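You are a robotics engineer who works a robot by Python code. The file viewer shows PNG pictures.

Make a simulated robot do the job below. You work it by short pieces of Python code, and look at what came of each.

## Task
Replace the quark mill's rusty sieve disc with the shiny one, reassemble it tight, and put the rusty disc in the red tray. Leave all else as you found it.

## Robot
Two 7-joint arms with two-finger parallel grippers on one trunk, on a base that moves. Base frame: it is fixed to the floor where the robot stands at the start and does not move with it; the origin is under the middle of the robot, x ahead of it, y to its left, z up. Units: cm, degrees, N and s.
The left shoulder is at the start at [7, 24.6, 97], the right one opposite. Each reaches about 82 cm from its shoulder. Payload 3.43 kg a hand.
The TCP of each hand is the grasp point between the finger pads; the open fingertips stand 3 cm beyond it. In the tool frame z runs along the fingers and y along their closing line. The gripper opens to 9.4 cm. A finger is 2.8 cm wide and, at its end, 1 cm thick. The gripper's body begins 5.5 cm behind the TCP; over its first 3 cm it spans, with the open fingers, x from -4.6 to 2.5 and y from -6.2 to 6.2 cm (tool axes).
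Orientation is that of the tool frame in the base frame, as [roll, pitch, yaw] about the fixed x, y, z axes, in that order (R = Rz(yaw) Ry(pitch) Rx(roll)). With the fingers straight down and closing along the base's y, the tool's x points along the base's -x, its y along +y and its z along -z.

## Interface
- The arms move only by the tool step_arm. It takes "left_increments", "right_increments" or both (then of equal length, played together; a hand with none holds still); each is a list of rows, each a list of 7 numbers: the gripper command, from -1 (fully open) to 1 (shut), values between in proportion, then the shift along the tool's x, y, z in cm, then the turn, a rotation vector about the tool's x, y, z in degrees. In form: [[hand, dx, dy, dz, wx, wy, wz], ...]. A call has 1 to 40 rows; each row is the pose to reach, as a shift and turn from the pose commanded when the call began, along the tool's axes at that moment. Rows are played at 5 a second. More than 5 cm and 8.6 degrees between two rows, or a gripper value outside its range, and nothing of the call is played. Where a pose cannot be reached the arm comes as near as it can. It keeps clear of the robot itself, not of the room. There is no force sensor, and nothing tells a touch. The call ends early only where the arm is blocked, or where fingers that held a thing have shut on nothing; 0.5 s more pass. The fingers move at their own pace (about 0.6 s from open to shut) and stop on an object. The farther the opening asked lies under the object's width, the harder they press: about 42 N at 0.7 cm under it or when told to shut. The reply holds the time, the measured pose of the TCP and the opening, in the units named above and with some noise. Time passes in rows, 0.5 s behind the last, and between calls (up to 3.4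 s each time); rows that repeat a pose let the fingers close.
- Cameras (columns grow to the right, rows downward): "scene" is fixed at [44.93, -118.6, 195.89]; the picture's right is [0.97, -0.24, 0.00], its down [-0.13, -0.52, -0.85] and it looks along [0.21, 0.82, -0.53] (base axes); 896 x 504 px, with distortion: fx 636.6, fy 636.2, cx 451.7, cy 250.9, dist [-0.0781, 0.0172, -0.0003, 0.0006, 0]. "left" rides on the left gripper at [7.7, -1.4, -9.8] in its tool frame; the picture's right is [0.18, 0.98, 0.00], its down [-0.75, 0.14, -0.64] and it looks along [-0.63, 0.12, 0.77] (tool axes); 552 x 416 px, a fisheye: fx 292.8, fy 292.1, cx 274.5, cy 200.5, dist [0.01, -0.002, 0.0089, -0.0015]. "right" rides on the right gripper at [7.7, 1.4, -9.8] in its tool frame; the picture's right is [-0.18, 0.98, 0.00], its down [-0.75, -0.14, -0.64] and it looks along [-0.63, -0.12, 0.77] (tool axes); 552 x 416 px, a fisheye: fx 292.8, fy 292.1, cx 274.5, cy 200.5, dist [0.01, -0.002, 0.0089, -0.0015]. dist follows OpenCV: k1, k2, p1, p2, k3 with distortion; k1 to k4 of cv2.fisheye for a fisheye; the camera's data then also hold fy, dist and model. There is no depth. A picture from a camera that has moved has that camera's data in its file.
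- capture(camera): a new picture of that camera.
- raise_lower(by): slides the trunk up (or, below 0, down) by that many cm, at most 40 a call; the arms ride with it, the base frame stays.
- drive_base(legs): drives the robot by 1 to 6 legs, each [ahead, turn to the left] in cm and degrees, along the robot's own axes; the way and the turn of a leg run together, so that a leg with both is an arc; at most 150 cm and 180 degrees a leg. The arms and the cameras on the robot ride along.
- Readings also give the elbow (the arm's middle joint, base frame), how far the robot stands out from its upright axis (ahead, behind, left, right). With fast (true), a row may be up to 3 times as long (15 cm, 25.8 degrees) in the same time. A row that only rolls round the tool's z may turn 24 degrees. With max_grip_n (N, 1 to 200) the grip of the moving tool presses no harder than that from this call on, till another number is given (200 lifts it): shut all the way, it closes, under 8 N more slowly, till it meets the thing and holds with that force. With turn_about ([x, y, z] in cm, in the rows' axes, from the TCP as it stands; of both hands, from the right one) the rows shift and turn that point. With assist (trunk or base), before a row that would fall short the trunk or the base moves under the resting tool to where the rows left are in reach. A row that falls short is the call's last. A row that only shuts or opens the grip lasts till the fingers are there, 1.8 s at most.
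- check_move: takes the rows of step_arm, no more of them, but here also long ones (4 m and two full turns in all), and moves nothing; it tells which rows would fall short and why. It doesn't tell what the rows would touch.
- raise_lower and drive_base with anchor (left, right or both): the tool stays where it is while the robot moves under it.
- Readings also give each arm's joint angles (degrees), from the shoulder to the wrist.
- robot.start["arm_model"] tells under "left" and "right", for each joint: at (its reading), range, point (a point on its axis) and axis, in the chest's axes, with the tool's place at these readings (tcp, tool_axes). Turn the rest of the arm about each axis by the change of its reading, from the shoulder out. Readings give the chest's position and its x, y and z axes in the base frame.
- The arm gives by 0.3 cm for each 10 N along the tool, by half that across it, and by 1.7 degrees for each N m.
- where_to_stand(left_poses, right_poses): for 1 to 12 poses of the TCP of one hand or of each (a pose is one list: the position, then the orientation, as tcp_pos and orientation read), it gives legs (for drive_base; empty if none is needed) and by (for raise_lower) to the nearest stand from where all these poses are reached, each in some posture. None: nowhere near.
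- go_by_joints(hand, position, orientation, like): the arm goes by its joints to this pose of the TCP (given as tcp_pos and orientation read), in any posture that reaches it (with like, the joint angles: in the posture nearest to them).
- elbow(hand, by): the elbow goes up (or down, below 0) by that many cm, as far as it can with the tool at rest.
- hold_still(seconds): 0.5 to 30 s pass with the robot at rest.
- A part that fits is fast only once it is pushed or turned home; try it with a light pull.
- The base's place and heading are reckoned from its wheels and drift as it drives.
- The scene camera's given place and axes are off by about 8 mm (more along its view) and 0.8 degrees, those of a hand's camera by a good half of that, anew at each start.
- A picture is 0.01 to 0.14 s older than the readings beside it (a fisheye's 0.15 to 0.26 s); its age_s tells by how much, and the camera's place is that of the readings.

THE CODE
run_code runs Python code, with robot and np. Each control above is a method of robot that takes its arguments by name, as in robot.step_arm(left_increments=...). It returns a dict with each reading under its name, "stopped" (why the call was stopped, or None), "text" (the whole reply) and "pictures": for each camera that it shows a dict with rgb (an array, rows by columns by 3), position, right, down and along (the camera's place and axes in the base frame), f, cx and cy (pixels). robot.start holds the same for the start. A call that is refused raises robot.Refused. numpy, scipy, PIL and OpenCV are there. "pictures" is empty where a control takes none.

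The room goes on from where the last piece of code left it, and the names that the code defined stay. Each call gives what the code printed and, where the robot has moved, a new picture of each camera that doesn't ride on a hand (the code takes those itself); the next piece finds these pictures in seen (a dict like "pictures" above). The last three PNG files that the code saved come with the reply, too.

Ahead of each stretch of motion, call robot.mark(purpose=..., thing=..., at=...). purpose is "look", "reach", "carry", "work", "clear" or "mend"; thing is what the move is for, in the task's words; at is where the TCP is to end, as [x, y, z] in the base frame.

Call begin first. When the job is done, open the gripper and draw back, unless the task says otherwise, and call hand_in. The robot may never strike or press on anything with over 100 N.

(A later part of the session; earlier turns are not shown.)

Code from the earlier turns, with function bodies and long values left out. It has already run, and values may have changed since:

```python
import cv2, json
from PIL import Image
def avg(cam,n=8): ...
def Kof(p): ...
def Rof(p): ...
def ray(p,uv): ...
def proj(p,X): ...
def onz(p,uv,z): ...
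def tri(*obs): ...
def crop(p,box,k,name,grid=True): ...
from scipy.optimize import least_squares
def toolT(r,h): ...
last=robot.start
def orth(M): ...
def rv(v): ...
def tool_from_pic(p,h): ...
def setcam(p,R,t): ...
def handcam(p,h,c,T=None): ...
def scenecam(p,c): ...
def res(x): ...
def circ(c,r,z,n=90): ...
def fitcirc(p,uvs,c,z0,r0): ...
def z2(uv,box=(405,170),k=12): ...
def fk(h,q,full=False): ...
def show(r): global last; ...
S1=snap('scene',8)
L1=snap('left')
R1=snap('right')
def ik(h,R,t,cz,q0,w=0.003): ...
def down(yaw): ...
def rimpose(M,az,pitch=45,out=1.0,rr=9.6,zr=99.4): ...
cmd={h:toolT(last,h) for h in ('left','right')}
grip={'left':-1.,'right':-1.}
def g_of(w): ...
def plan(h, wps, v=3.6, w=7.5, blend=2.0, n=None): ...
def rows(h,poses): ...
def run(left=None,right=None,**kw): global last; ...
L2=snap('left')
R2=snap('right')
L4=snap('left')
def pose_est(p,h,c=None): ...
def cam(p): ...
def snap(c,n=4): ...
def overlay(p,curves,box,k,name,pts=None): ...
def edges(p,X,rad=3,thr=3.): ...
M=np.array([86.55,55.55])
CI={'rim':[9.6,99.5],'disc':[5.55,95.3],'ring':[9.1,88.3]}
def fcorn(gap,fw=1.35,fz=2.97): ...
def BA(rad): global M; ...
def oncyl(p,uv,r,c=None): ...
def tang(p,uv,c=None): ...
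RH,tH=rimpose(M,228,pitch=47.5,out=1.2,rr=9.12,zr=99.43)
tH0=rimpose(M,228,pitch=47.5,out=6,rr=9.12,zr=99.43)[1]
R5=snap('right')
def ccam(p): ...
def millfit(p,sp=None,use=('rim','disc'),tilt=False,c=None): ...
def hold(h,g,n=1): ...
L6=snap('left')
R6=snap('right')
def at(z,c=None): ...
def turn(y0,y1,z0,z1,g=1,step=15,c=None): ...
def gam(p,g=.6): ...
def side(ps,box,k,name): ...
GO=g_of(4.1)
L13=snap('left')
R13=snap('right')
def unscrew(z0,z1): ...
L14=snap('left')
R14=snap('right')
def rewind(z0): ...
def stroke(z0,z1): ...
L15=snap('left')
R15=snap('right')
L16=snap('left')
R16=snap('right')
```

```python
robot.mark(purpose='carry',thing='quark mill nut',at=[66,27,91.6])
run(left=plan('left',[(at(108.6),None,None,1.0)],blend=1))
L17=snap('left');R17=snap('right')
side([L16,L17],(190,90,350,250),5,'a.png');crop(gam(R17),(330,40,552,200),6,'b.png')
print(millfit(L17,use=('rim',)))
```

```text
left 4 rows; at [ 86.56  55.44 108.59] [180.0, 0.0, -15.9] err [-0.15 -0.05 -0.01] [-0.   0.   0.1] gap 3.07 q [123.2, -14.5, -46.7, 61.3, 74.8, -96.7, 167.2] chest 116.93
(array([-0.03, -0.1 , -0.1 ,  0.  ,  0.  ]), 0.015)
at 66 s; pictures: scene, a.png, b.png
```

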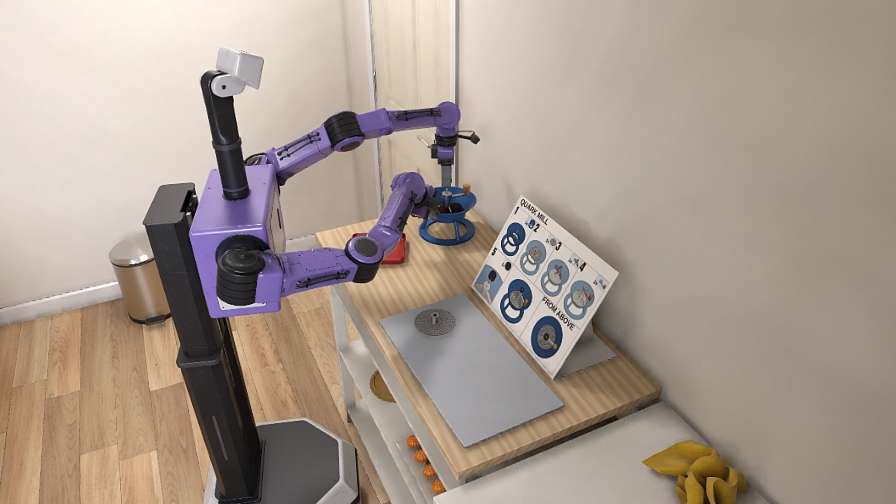

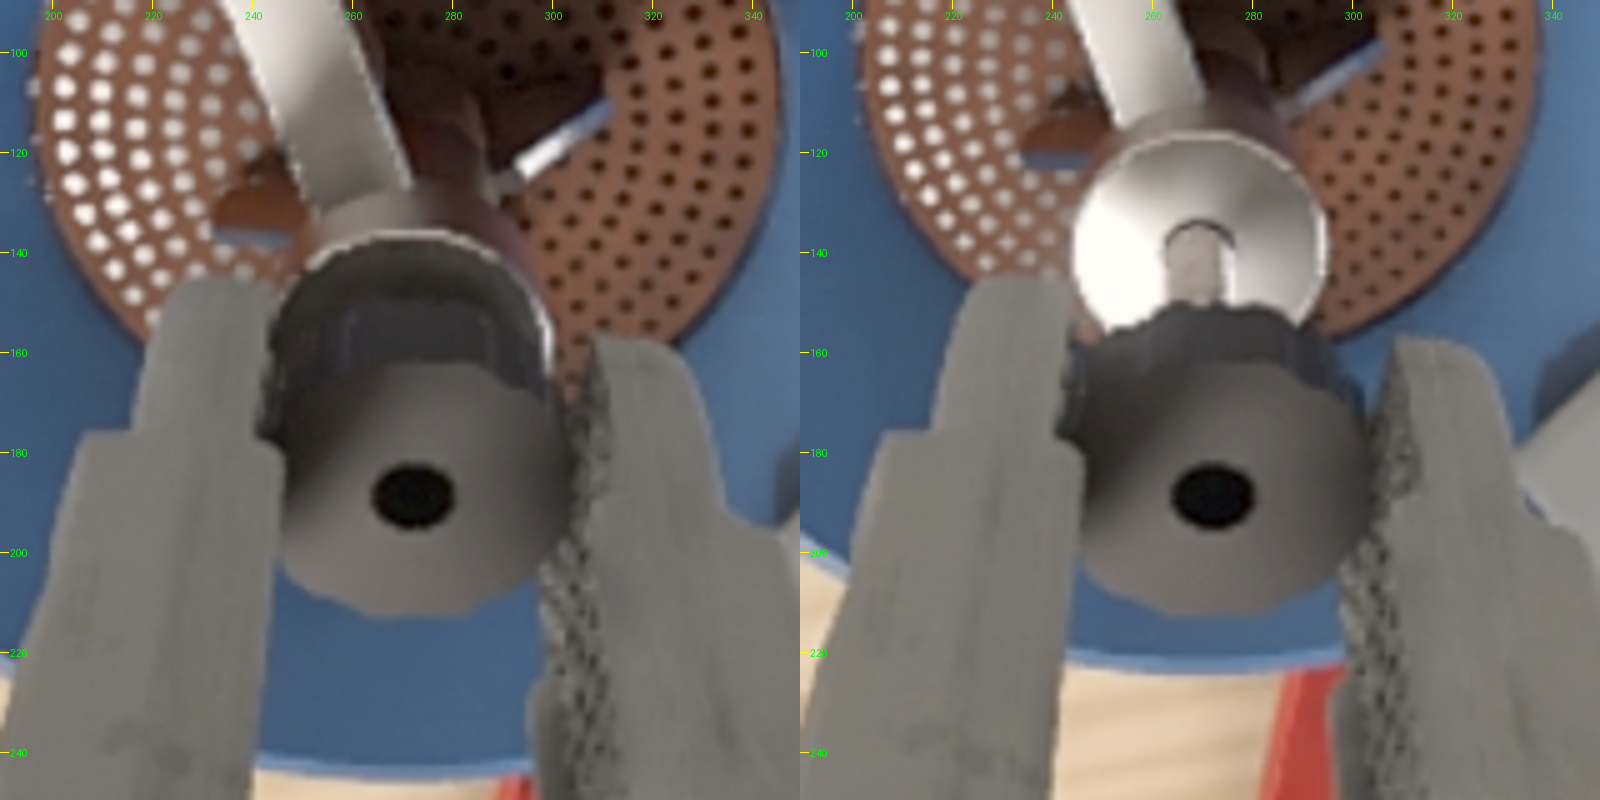

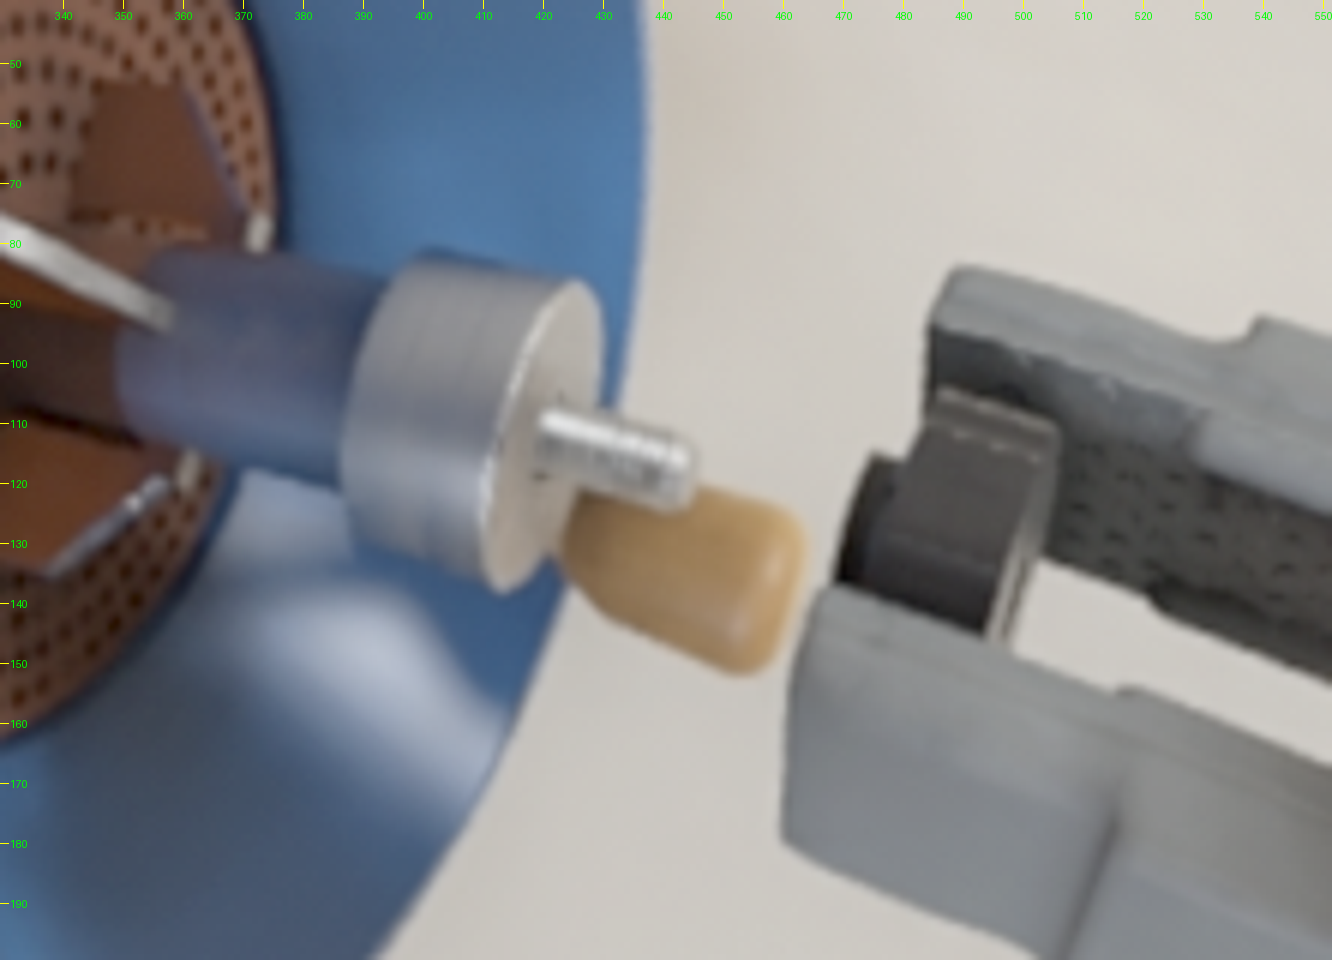

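```python
def arc(c,r,z,a0,a1,n=60):
    a=np.radians(np.linspace(a0,a1,n));return np.c_[c[0]+r*np.cos(a),c[1]+r*np.sin(a),np.full(n,z)]
Es=[(cam(R2),edges(cam(R2),arc(M,6.6,88.85,180,265),4)),(cam(R5),edges(cam(R5),arc(M,6.6,88.85,180,230),4)),(cam(L2),edges(cam(L2),arc(M,6.6,88.85,125,155),4)),(cam(L1),edges(cam(L1),arc(M,6.6,88.85,70,150),3)),(cam(R1),edges(cam(R1),arc(M,6.6,88.85,185,235),3))]
f=least_squares(lambda x:np.concatenate([np.linalg.norm(onz(p,e,x[1])[:,:2]-M,axis=1)-x[0] for p,e in Es]),[6.6,88.85],loss='cauchy',f_scale=.05);print('ring inner top',f.x,np.median(abs(f.fun)))
def ortho(p,z,x0,x1,y0,y1,res=.1):
    xs=np.arange(x0,x1,res);ys=np.arange(y1,y0,-res);X,Y=np.meshgrid(xs,ys)
    uv=proj(p,np.c_[X.ravel(),Y.ravel(),np.full(X.size,z)]).reshape(*X.shape,2).astype(np.float32)
    return cv2.remap(p['rgb'],uv[...,0],uv[...,1],cv2.INTER_CUBIC)
Image.fromarray(ortho(cam(R1),88.3,50,100,0,70,.07)).save('a.png')
NUT=np.array([66.,27.])
RP=rv([0,0,-10])@RH;tP=np.array([55,0,109.])
pr=hold('right',g_of(2.6))+plan('right',[(tH0,None,None,2.5),(tP,RP,None,4.4)])
pl=[(cmd['left'][0],cmd['left'][1],1)]*5+plan('left',[([77,43,107.5],down(315)),(at(96,NUT),down(284)),(at(92.4,NUT),None,None,1.8)])
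print(len(pr),len(pl));n=max(len(pr),len(pl))
print(robot.check_move(left_increments=rows('left',pl+[pl[-1]]*(n-len(pl))),right_increments=rows('right',pr+[pr[-1]]*(n-len(pr))))['text'])
print([round(float(np.linalg.norm((a[1]-b[1])[:2]))) for a,b in zip(pl,pr)])
```

```text
ring inner top [ 6.42 88.76] 0.06698738298493545
17 20
right hand would fall short: row 13, 14, 15, 16, 17, 18, 19, 20 (row 13: joint 4 at its end (1 is at the shoulder); short by 2.1 cm and 0.0 degrees; the last pose is in reach with the trunk moved by -15.0 cm; with assist the robot looks for a place from which the rows are in reach)
[10, 10, 12, 14, 17, 21, 22, 23, 24, 25, 26, 27, 28, 30, 31, 31, 30]
at 66 s; pictures: scene, a.png
```

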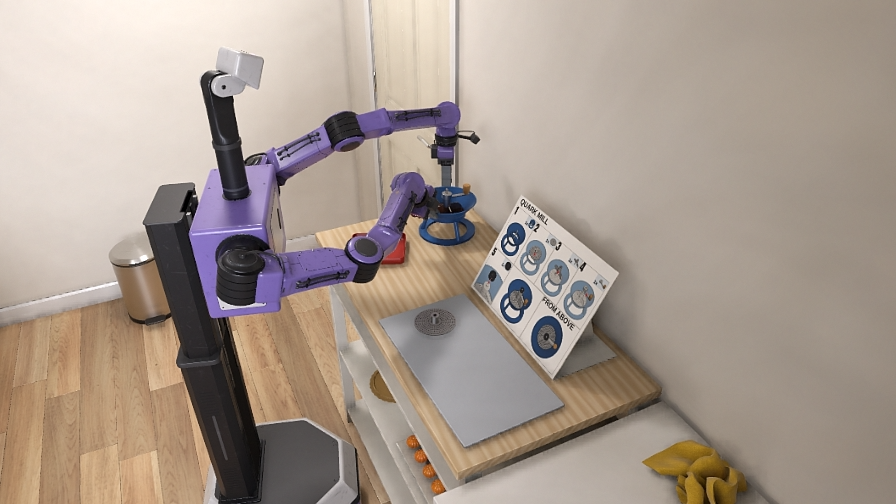

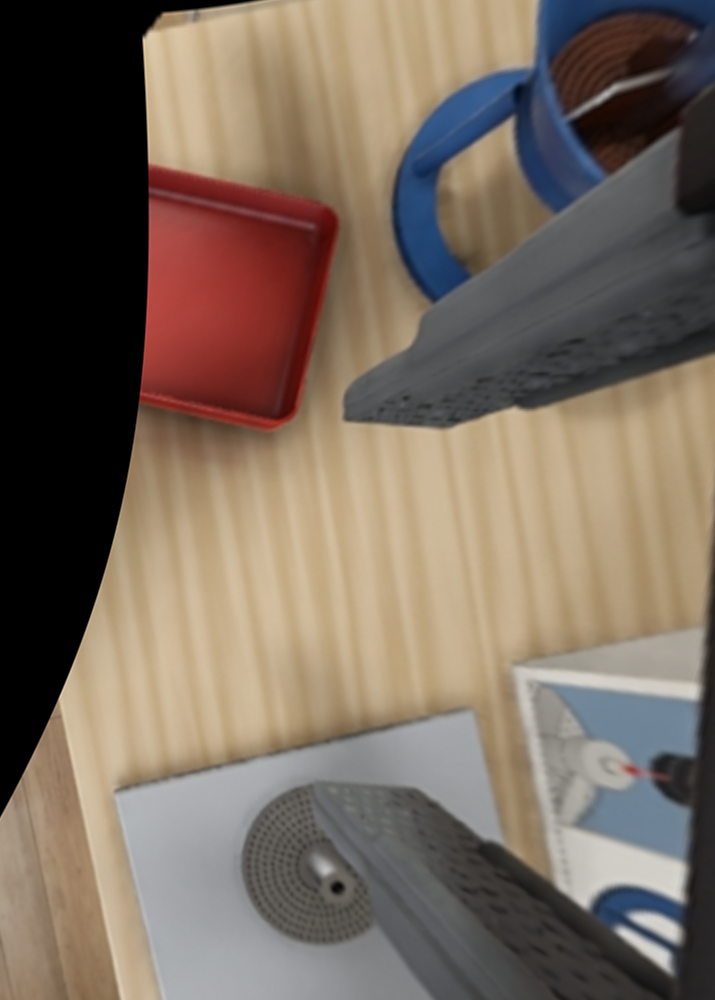

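```python
def chk(left=None,right=None):
    D={h:p for h,p in (('left',left),('right',right)) if p};n=max(len(p) for p in D.values())
    t=robot.check_move(**{h+'_increments':rows(h,p+[p[-1]]*(n-len(p))) for h,p in D.items()})['text']
    assert t.startswith('every row is in reach'),t
def go(left=None,right=None,**kw):
    chk(left,right);return run(left,right,**kw)
RP=rv([0,0,22])@RH;tP=np.array([62,-5,106.])
pr=hold('right',g_of(2.6))+plan('right',[(tH0,None,None,2.5),(tP,RP,None,4.4)])
go(pl,pr)
L18=snap('left');R18=snap('right')
crop(L18,(0,0,552,416),2,'a.png');crop(R18,(0,0,552,416),2,'b.png')
```

```text
left 20 rows; at [66.02 26.95 92.39] [179.9, -0.1, -75.8] err [ 0.02 -0.05 -0.01] [-0.12  0.07  0.2 ] gap 3.07 q [143.2, -14.4, 24.9, 107.5, 2.9, -39.2, 152.3] chest 116.82
right 20 rows; at [ 62.18  -5.09 106.16] [137.2, 0.0, 160.2] err [ 0.18 -0.09  0.16] [ 0.28 -0.1   0.2 ] gap 0.02 q [61.0, 95.2, 123.5, 123.5, 106.3, 74.6, -163.1] chest 116.82
at 72 s; pictures: scene, a.png, b.png
```

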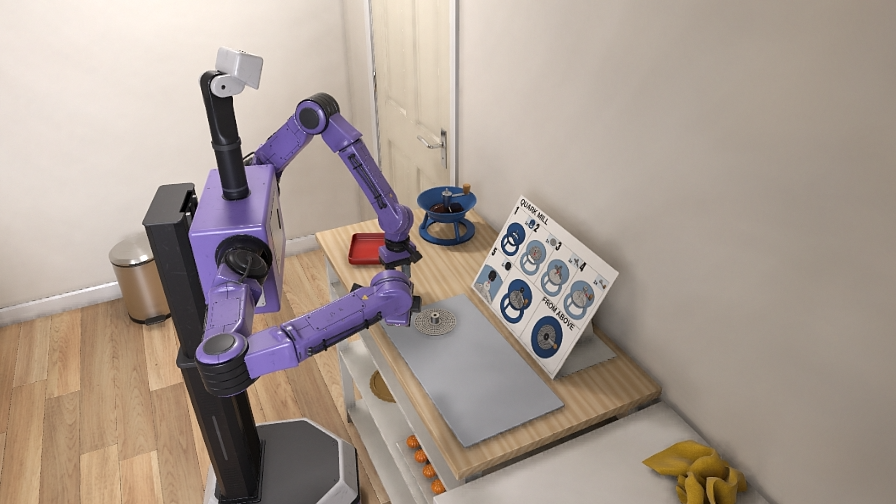

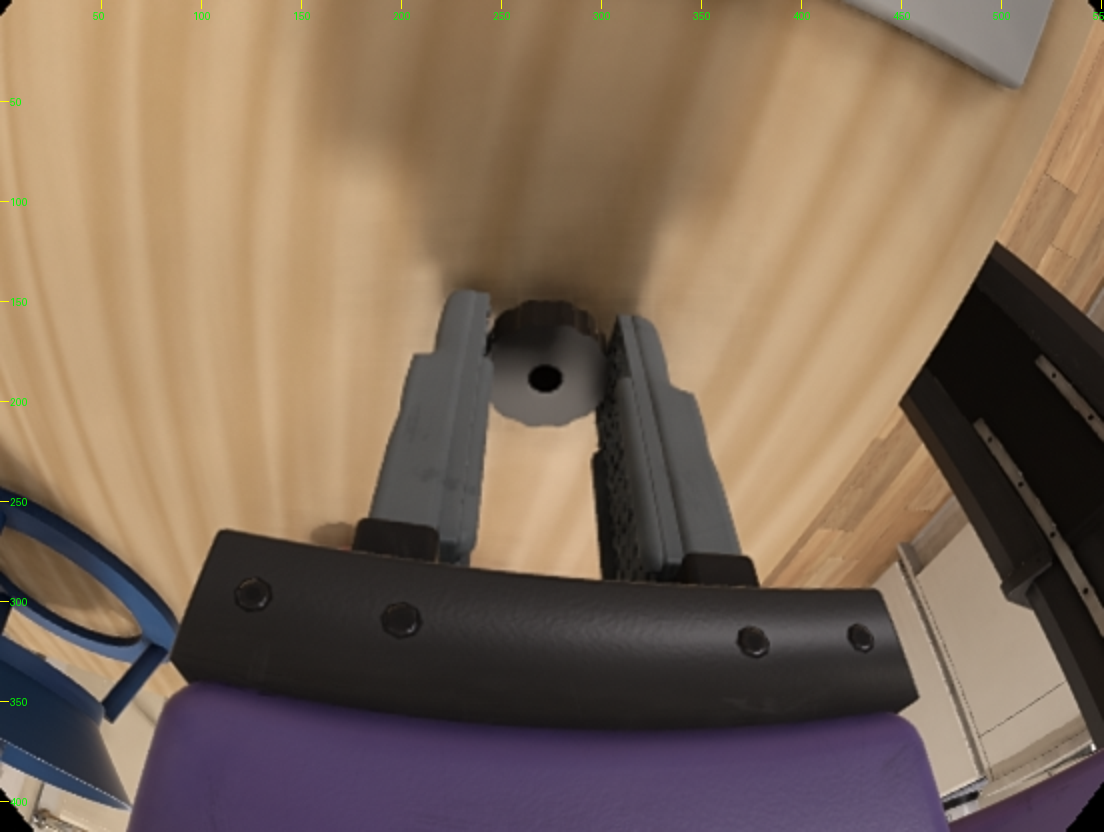

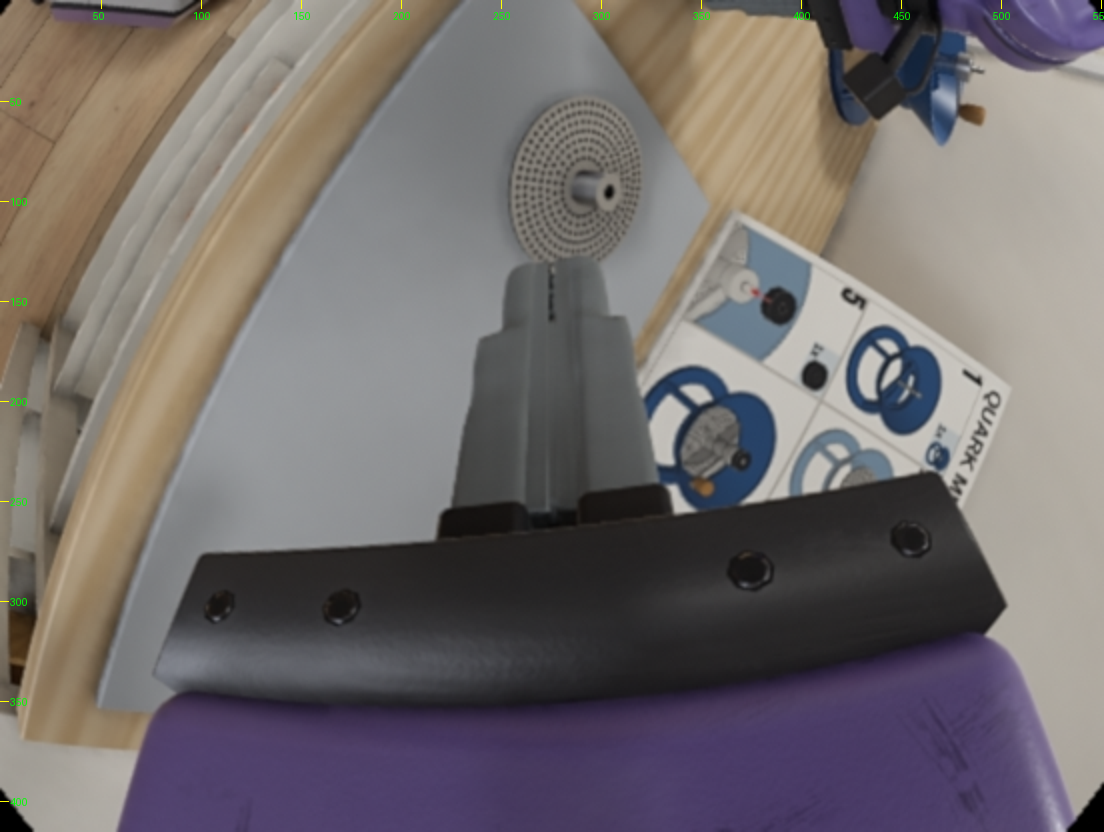

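```python
S18=snap('scene',8)
side([S1,S18],(405,170,490,255),9,'a.png');crop(R18,(240,0,500,160),5,'b.png');crop(L18,(440,0,552,80),8,'c.png')
print(tri((cam(R1),(131.3,53)),(cam(L18),(508,41.5))))
print(tri((cam(R1),(243.3,200.7)),(cam(R18),(354,101.5)),(cam(L4),(439.3,231.3))))
print(tri((cam(R1),(141.4,170)),(cam(R18),(304,95.3))))
print(proj(cam(R18),np.r_[M,103.28]))
```

```text
(array([58.05, 14.44, 88.31]), [0.14, 0.14])
(array([82.54, 20.38, 88.43]), [0.29, 0.3, 0.33])
(array([72.32,  9.69, 90.77]), [0.01, 0.01])
[493.41  34.22]
at 72 s; pictures: a.png, b.png, c.png
```

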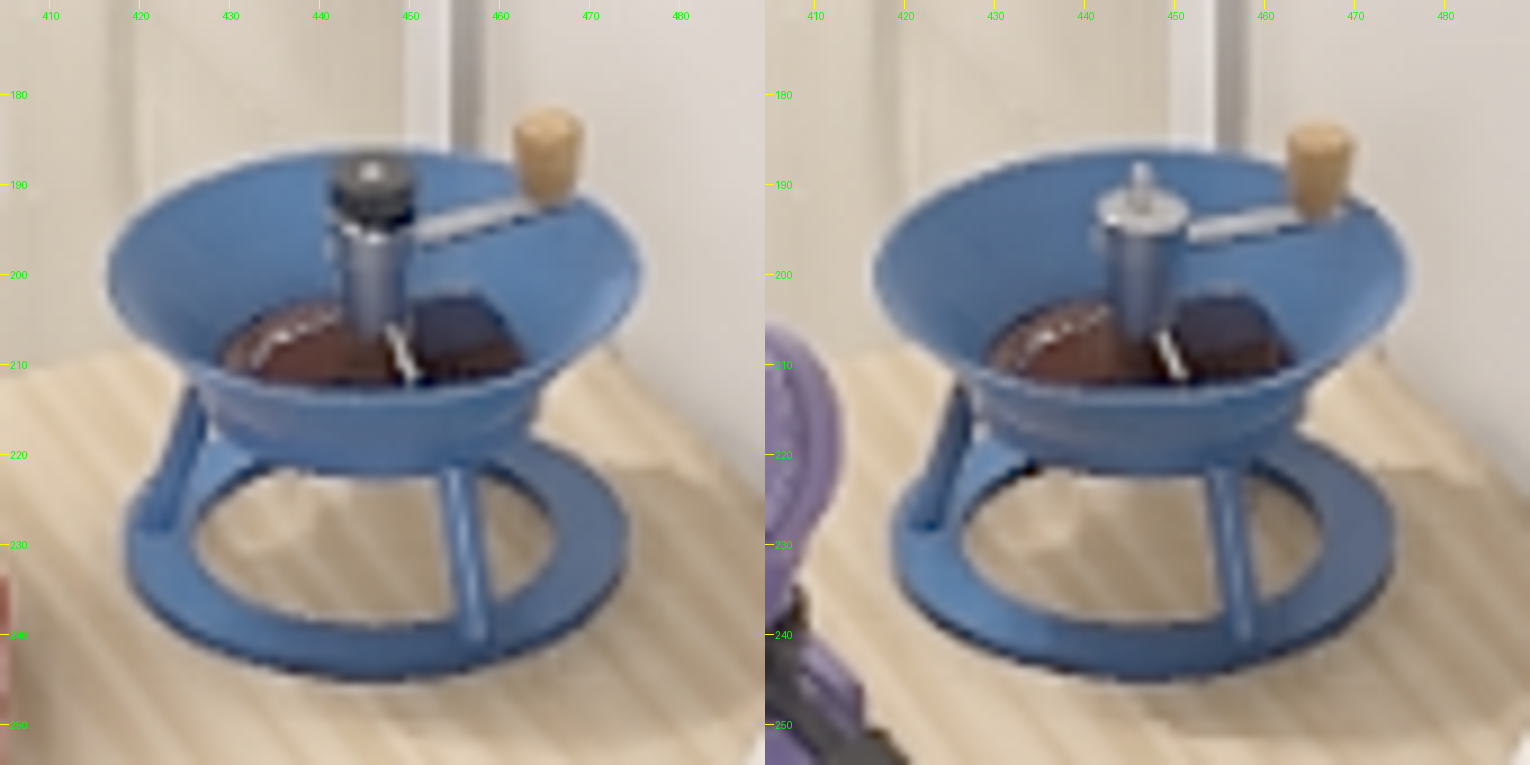

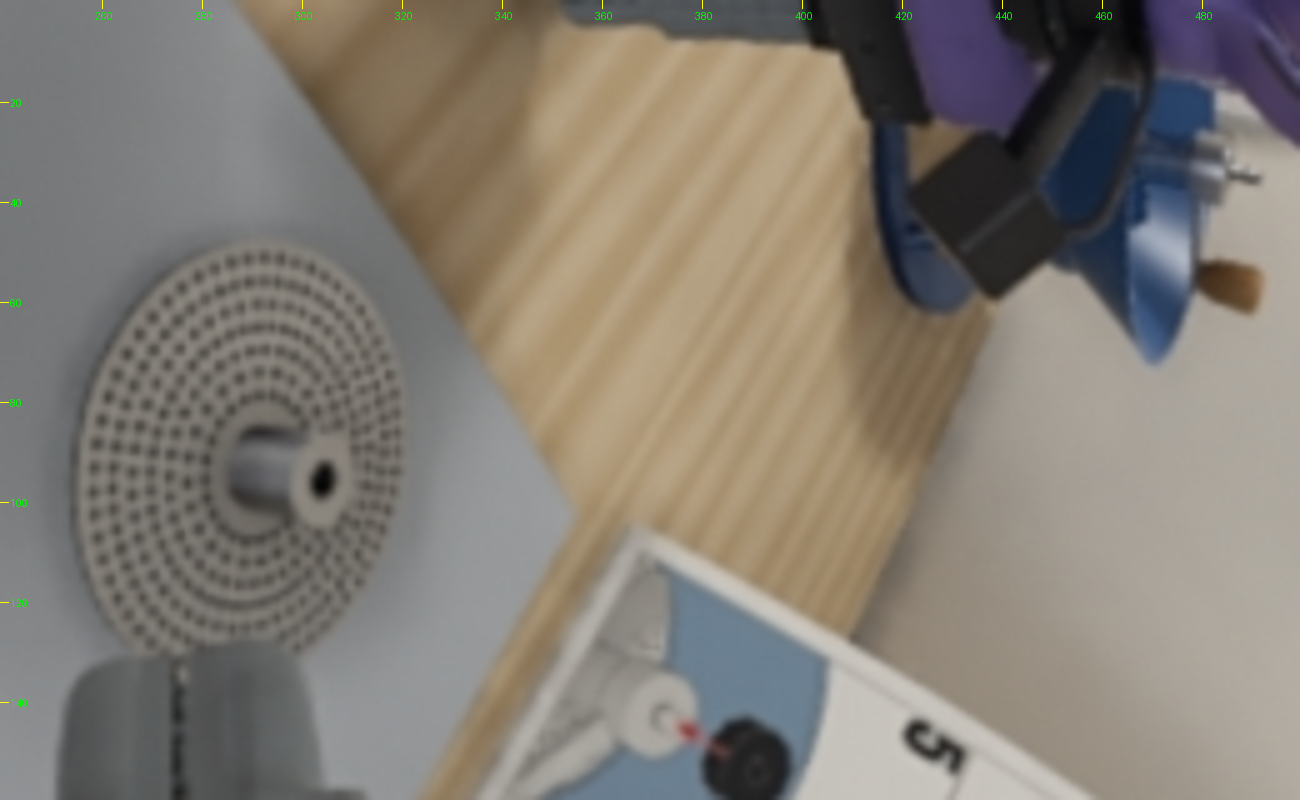

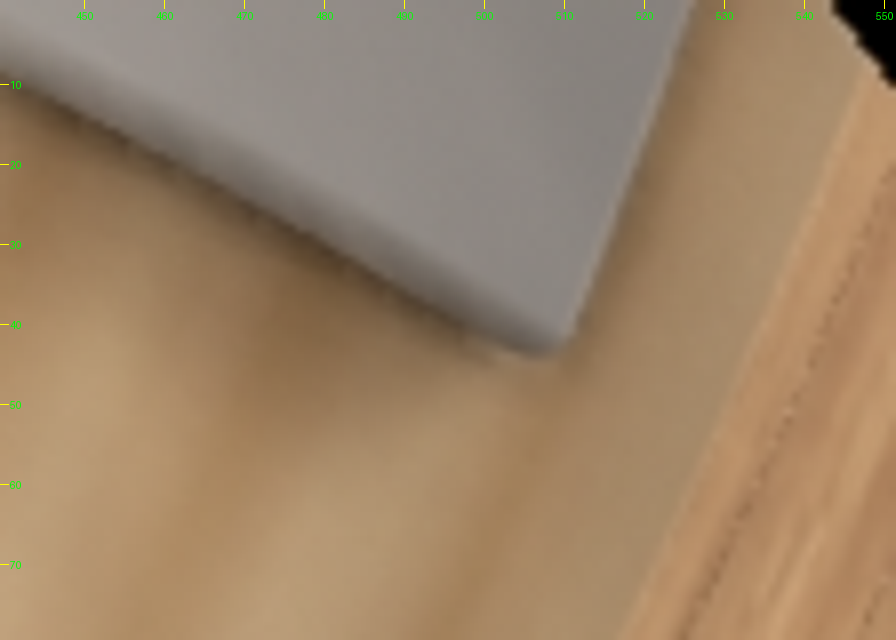

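```python
_plan=plan
def plan(h,wps,after=None,**kw):
    if not after: return _plan(h,wps,**kw)
    s=(cmd[h],grip[h]);cmd[h]=after[-1][:2];grip[h]=after[-1][2]
    try: return after+_plan(h,wps,**kw)
    finally: cmd[h],grip[h]=s
run(left=[(down(284),at(z,NUT),1) for z in (91.9,91.55,91.33)])
L19=snap('left');R19=snap('right')
side([L18,L19],(190,90,350,250),5,'a.png')
def shift(p,q,box):
    a=cv2.cvtColor(p['rgb'],cv2.COLOR_RGB2GRAY).astype(np.float32)[box[1]:box[3],box[0]:box[2]];b=cv2.cvtColor(q['rgb'],cv2.COLOR_RGB2GRAY).astype(np.float32)
    m=cv2.matchTemplate(b,a,cv2.TM_CCOEFF_NORMED);x0,y0=max(0,box[0]-20),max(0,box[1]-20);mm=m[y0:box[1]+21,x0:box[0]+21];iy,ix=np.unravel_index(mm.argmax(),mm.shape)
    W=np.float32([[1,0,ix+x0],[0,1,iy+y0]]);_,W=cv2.findTransformECC(a,b,W,cv2.MOTION_TRANSLATION,(3,50,1e-5),None,1)
    return W[:,2]-box[:2]
d=shift(L18,L19,(495,28,520,52));X=onz(ccam(L18),(509,41.5),88.35);print(d,proj(ccam(L19),X)-(509,41.5))
print(shift(R18,R19,(420,25,455,58)))
X=tri((cam(R18),(437,43)),(setcam(R18,Rof(cam(R18)),cam(R18)['position']),(437,43.1)))[0] if 0 else ccam(L18)['position'];print(proj(cam(R18),X-[0,0,1.07])-proj(cam(R18),X))
```

```text
left 3 rows; at [65.95 27.21 91.36] [179.9, -0.1, -75.8] err [-0.05  0.21  0.03] [-0.12  0.07  0.2 ] gap 3.07 q [141.7, -15.0, 24.2, 107.3, 2.6, -37.6, 151.7] chest 116.82
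[12.95  3.06] [12.95  4.84]
[-4.41 -2.96]
[-9.23 -1.21]
at 73 s; pictures: scene, a.png
```

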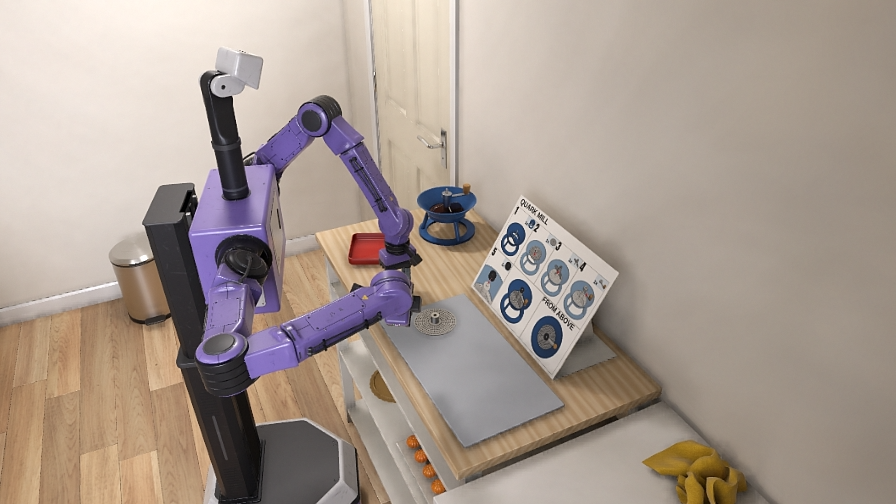

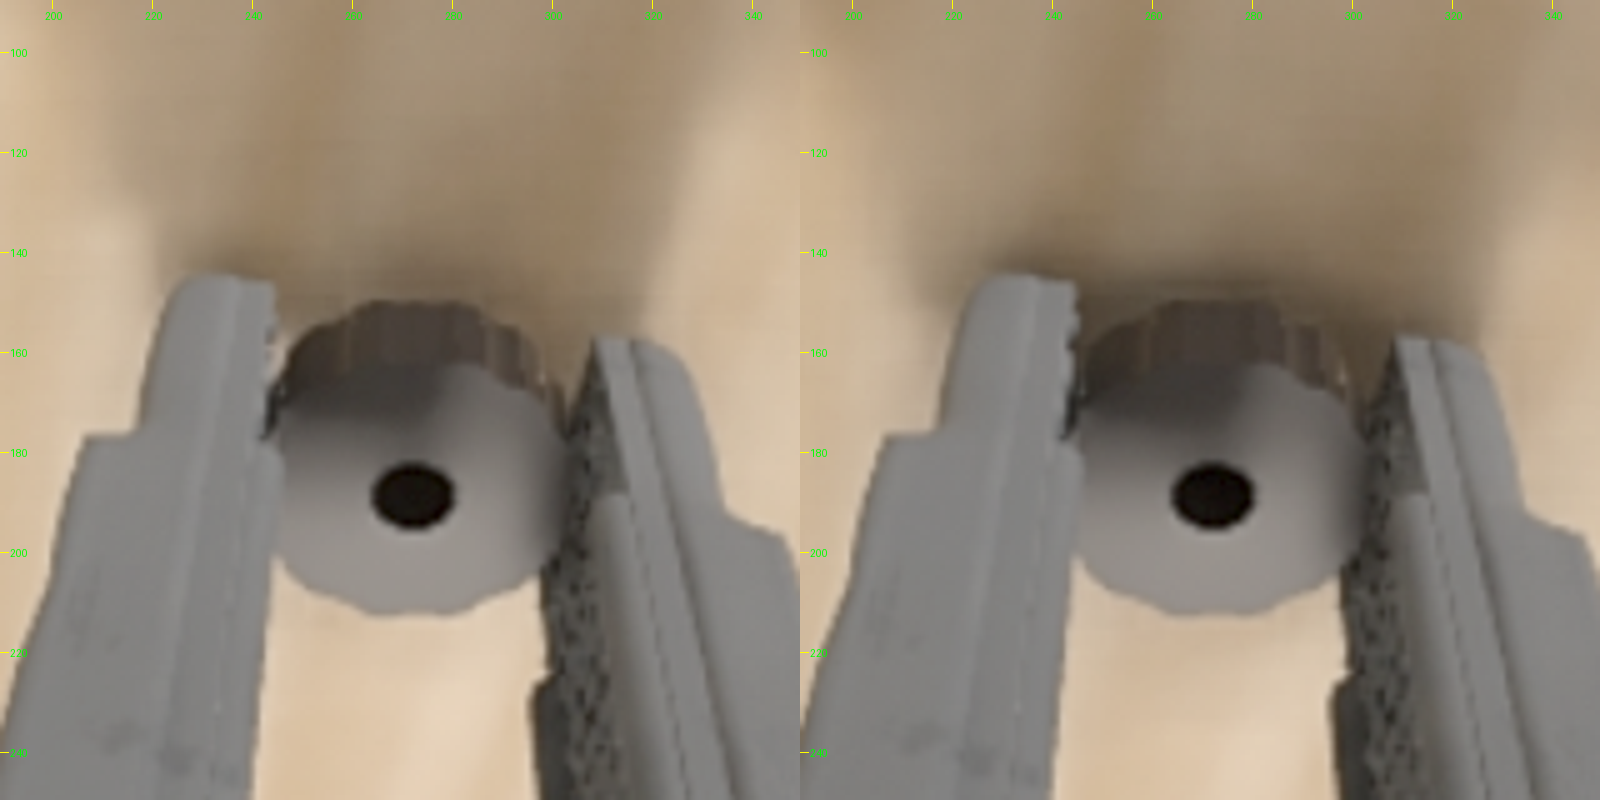

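```python
robot.mark(purpose='clear',thing='quark mill nut',at=[66,27,97])
run(left=hold('left',g_of(4.6)))
L20=snap('left')
robot.mark(purpose='reach',thing='quark mill crank',at=[86.7,55.5,103.7])
go(plan('left',[(at(96,NUT),None,None,2.5),([76,41,109],None),(at(109),None),(at(107),None,None,2)]))
L21=snap('left')
side([L19,L20],(190,90,350,250),5,'a.png');print(shift(L19,L20,(255,175,290,203)))
print(millfit(L21,use=('rim',)),millfit(L21))
overlay(ccam(L21),[circ(M,*CI['rim']),circ(M,.31,103.28,10)],(130,0,430,290),4,'b.png')
```

```text
left 1 rows; at [65.98 27.2  91.35] [-180.0, -0.1, -75.8] err [-0.02  0.2   0.02] [-0.1  -0.02  0.2 ] gap 4.56 q [141.7, -15.1, 24.2, 107.2, 2.6, -37.6, 151.7] chest 116.82
left 16 rows; at [ 86.63  55.6  107.03] [179.9, -0.1, -75.8] err [-0.08  0.11  0.03] [-0.12  0.07  0.2 ] gap 4.56 q [132.8, 17.0, 7.4, 61.5, 7.1, -85.6, 131.0] chest 116.81
[-0.05 -1.59]
(array([ 0.14, -0.02, -0.04,  0.  ,  0.  ]), 0.013) (array([ 0.17, -0.04, -0.02,  0.  ,  0.  ]), 0.026)
at 77 s; pictures: scene, a.png, b.png
```

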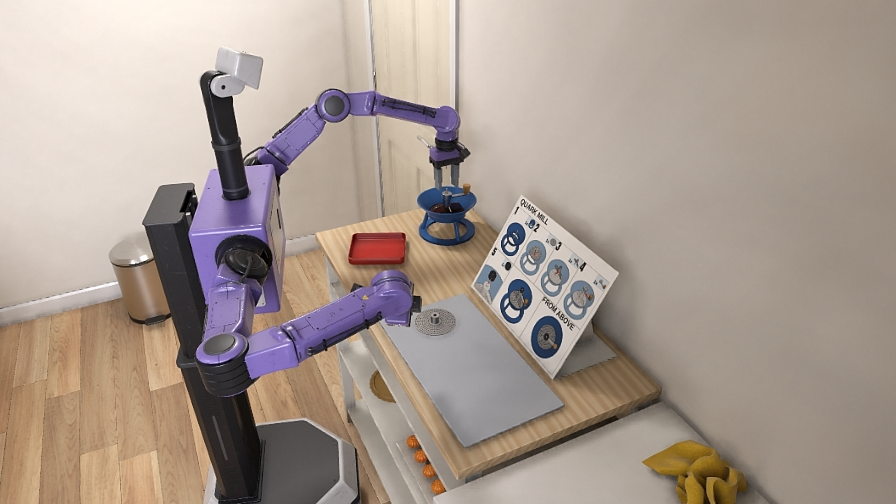

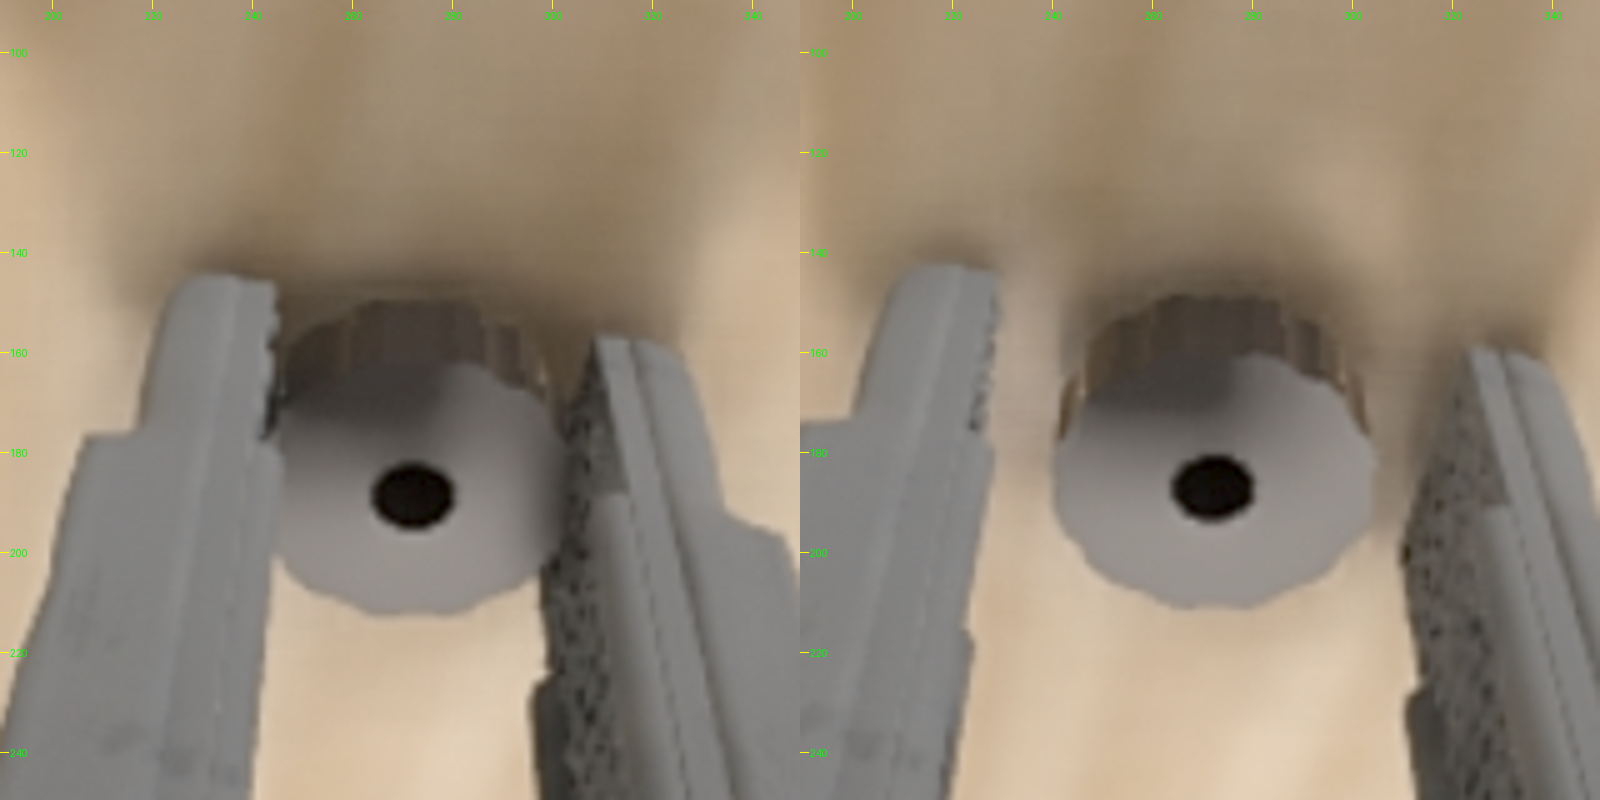

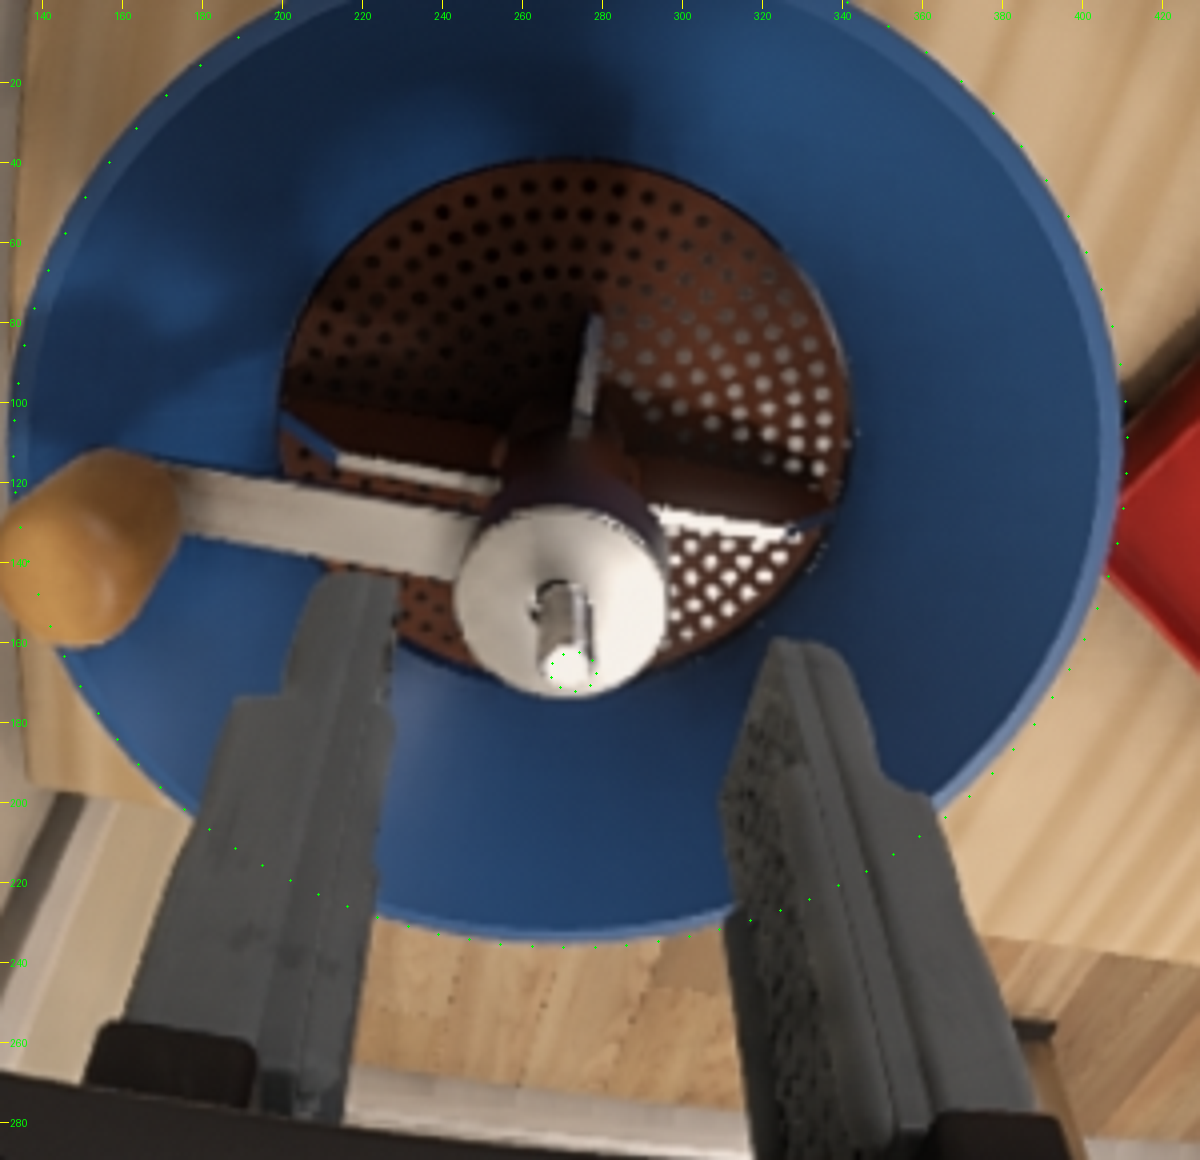

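```python
A=np.array([86.73,55.53])
run(left=plan('left',[(at(103.7),None,None,1.3)],blend=1.5))
L22=snap('left');print(millfit(L22,use=('rim',)))
run(left=hold('left',1))
L23=snap('left');print(millfit(L23,use=('rim',)))
side([L22,L23],(110,80,340,260),4,'a.png')
```

```text
left 4 rows; at [ 86.46  55.69 103.74] [179.9, 0.0, -75.8] err [-0.27  0.16  0.04] [-0.02  0.1   0.2 ] gap 4.56 q [130.6, 17.9, 7.9, 63.9, 3.8, -80.2, 129.8] chest 116.84
(array([ 0.2 , -0.08, -0.03,  0.  ,  0.  ]), 0.011)
left 1 rows; at [ 86.51  55.71 103.77] [-179.9, 0.0, -75.9] err [-0.22  0.18  0.07] [ 0.02 -0.1   0.1 ] gap 3.14 q [130.6, 17.9, 7.9, 63.8, 3.8, -80.2, 129.8] chest 116.84
(array([ 0.2 , -0.05, -0.05,  0.  ,  0.  ]), 0.016)
at 79 s; pictures: scene, a.png
```

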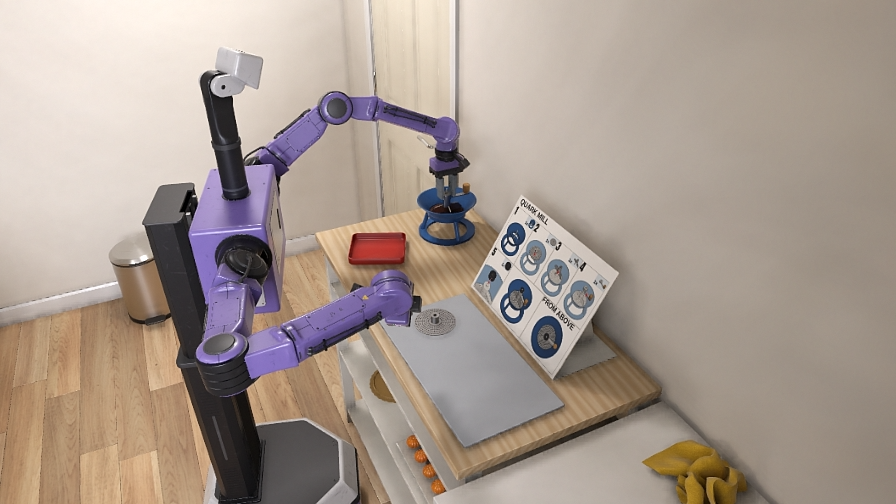

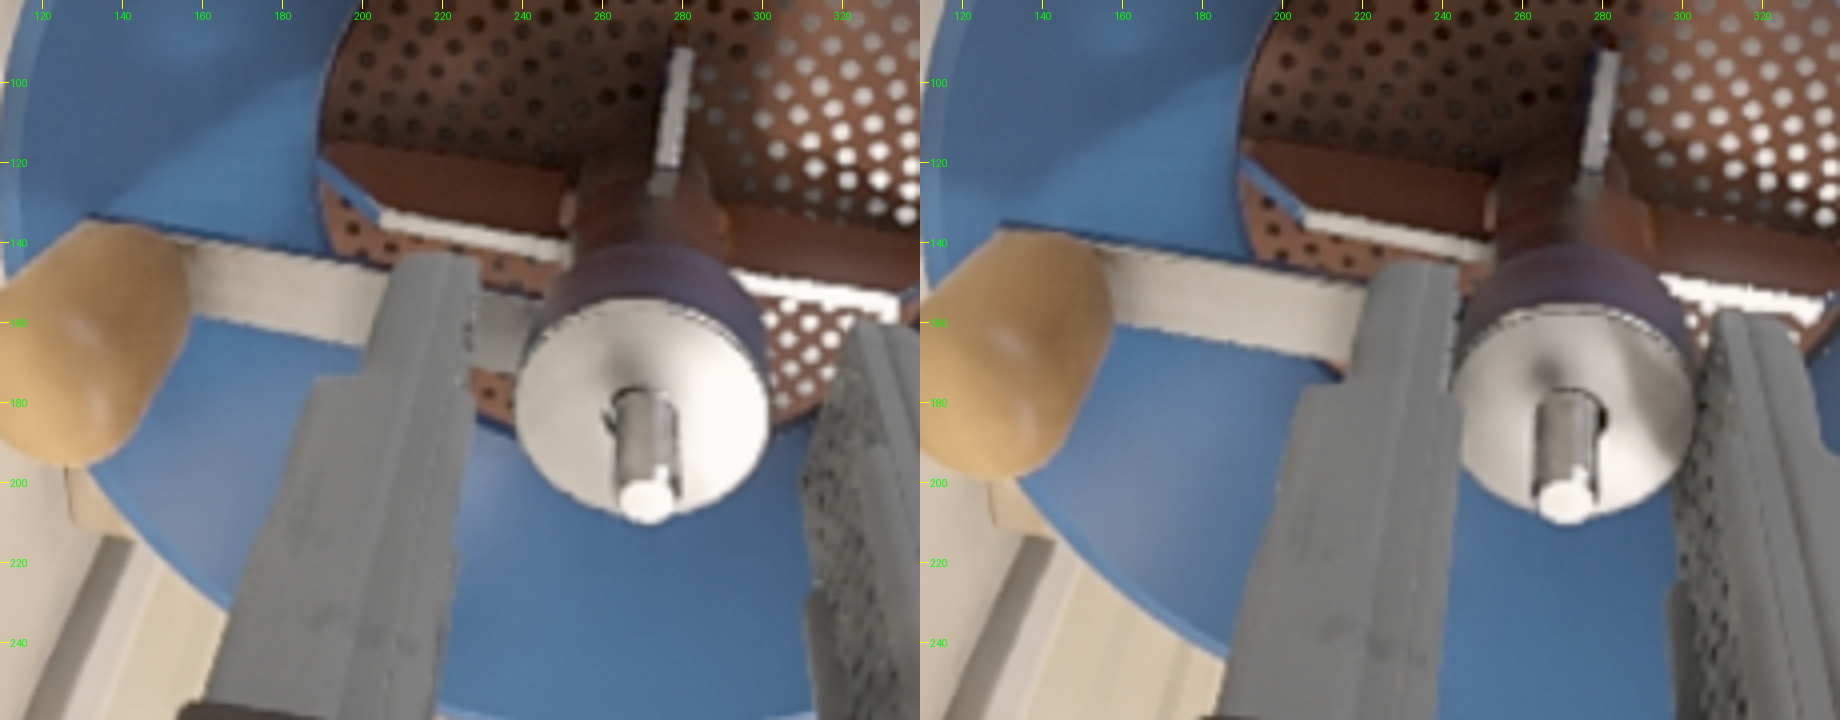

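```python
CRK=np.array([76.,36.5])
robot.mark(purpose='carry',thing='quark mill crank',at=[76,36.5,91.4])
run(left=plan('left',[(at(108.4),None,None,0.9)],blend=1.5))
L24=snap('left');R24=snap('right');print(millfit(L24,use=('rim',)))
side([L23,L24],(90,60,340,260),4,'a.png');crop(gam(R24),(430,0,552,100),8,'b.png')
```

```text
left 7 rows; at [ 86.59  55.45 108.47] [180.0, 0.0, -75.9] err [-0.14 -0.08  0.07] [-0.  -0.   0.1] gap 3.14 q [133.8, 17.0, 7.9, 61.0, 7.5, -87.7, 132.2] chest 116.84
(array([0.14, 0.19, 0.15, 0.  , 0.  ]), 0.011)
at 81 s; pictures: scene, a.png, b.png
```

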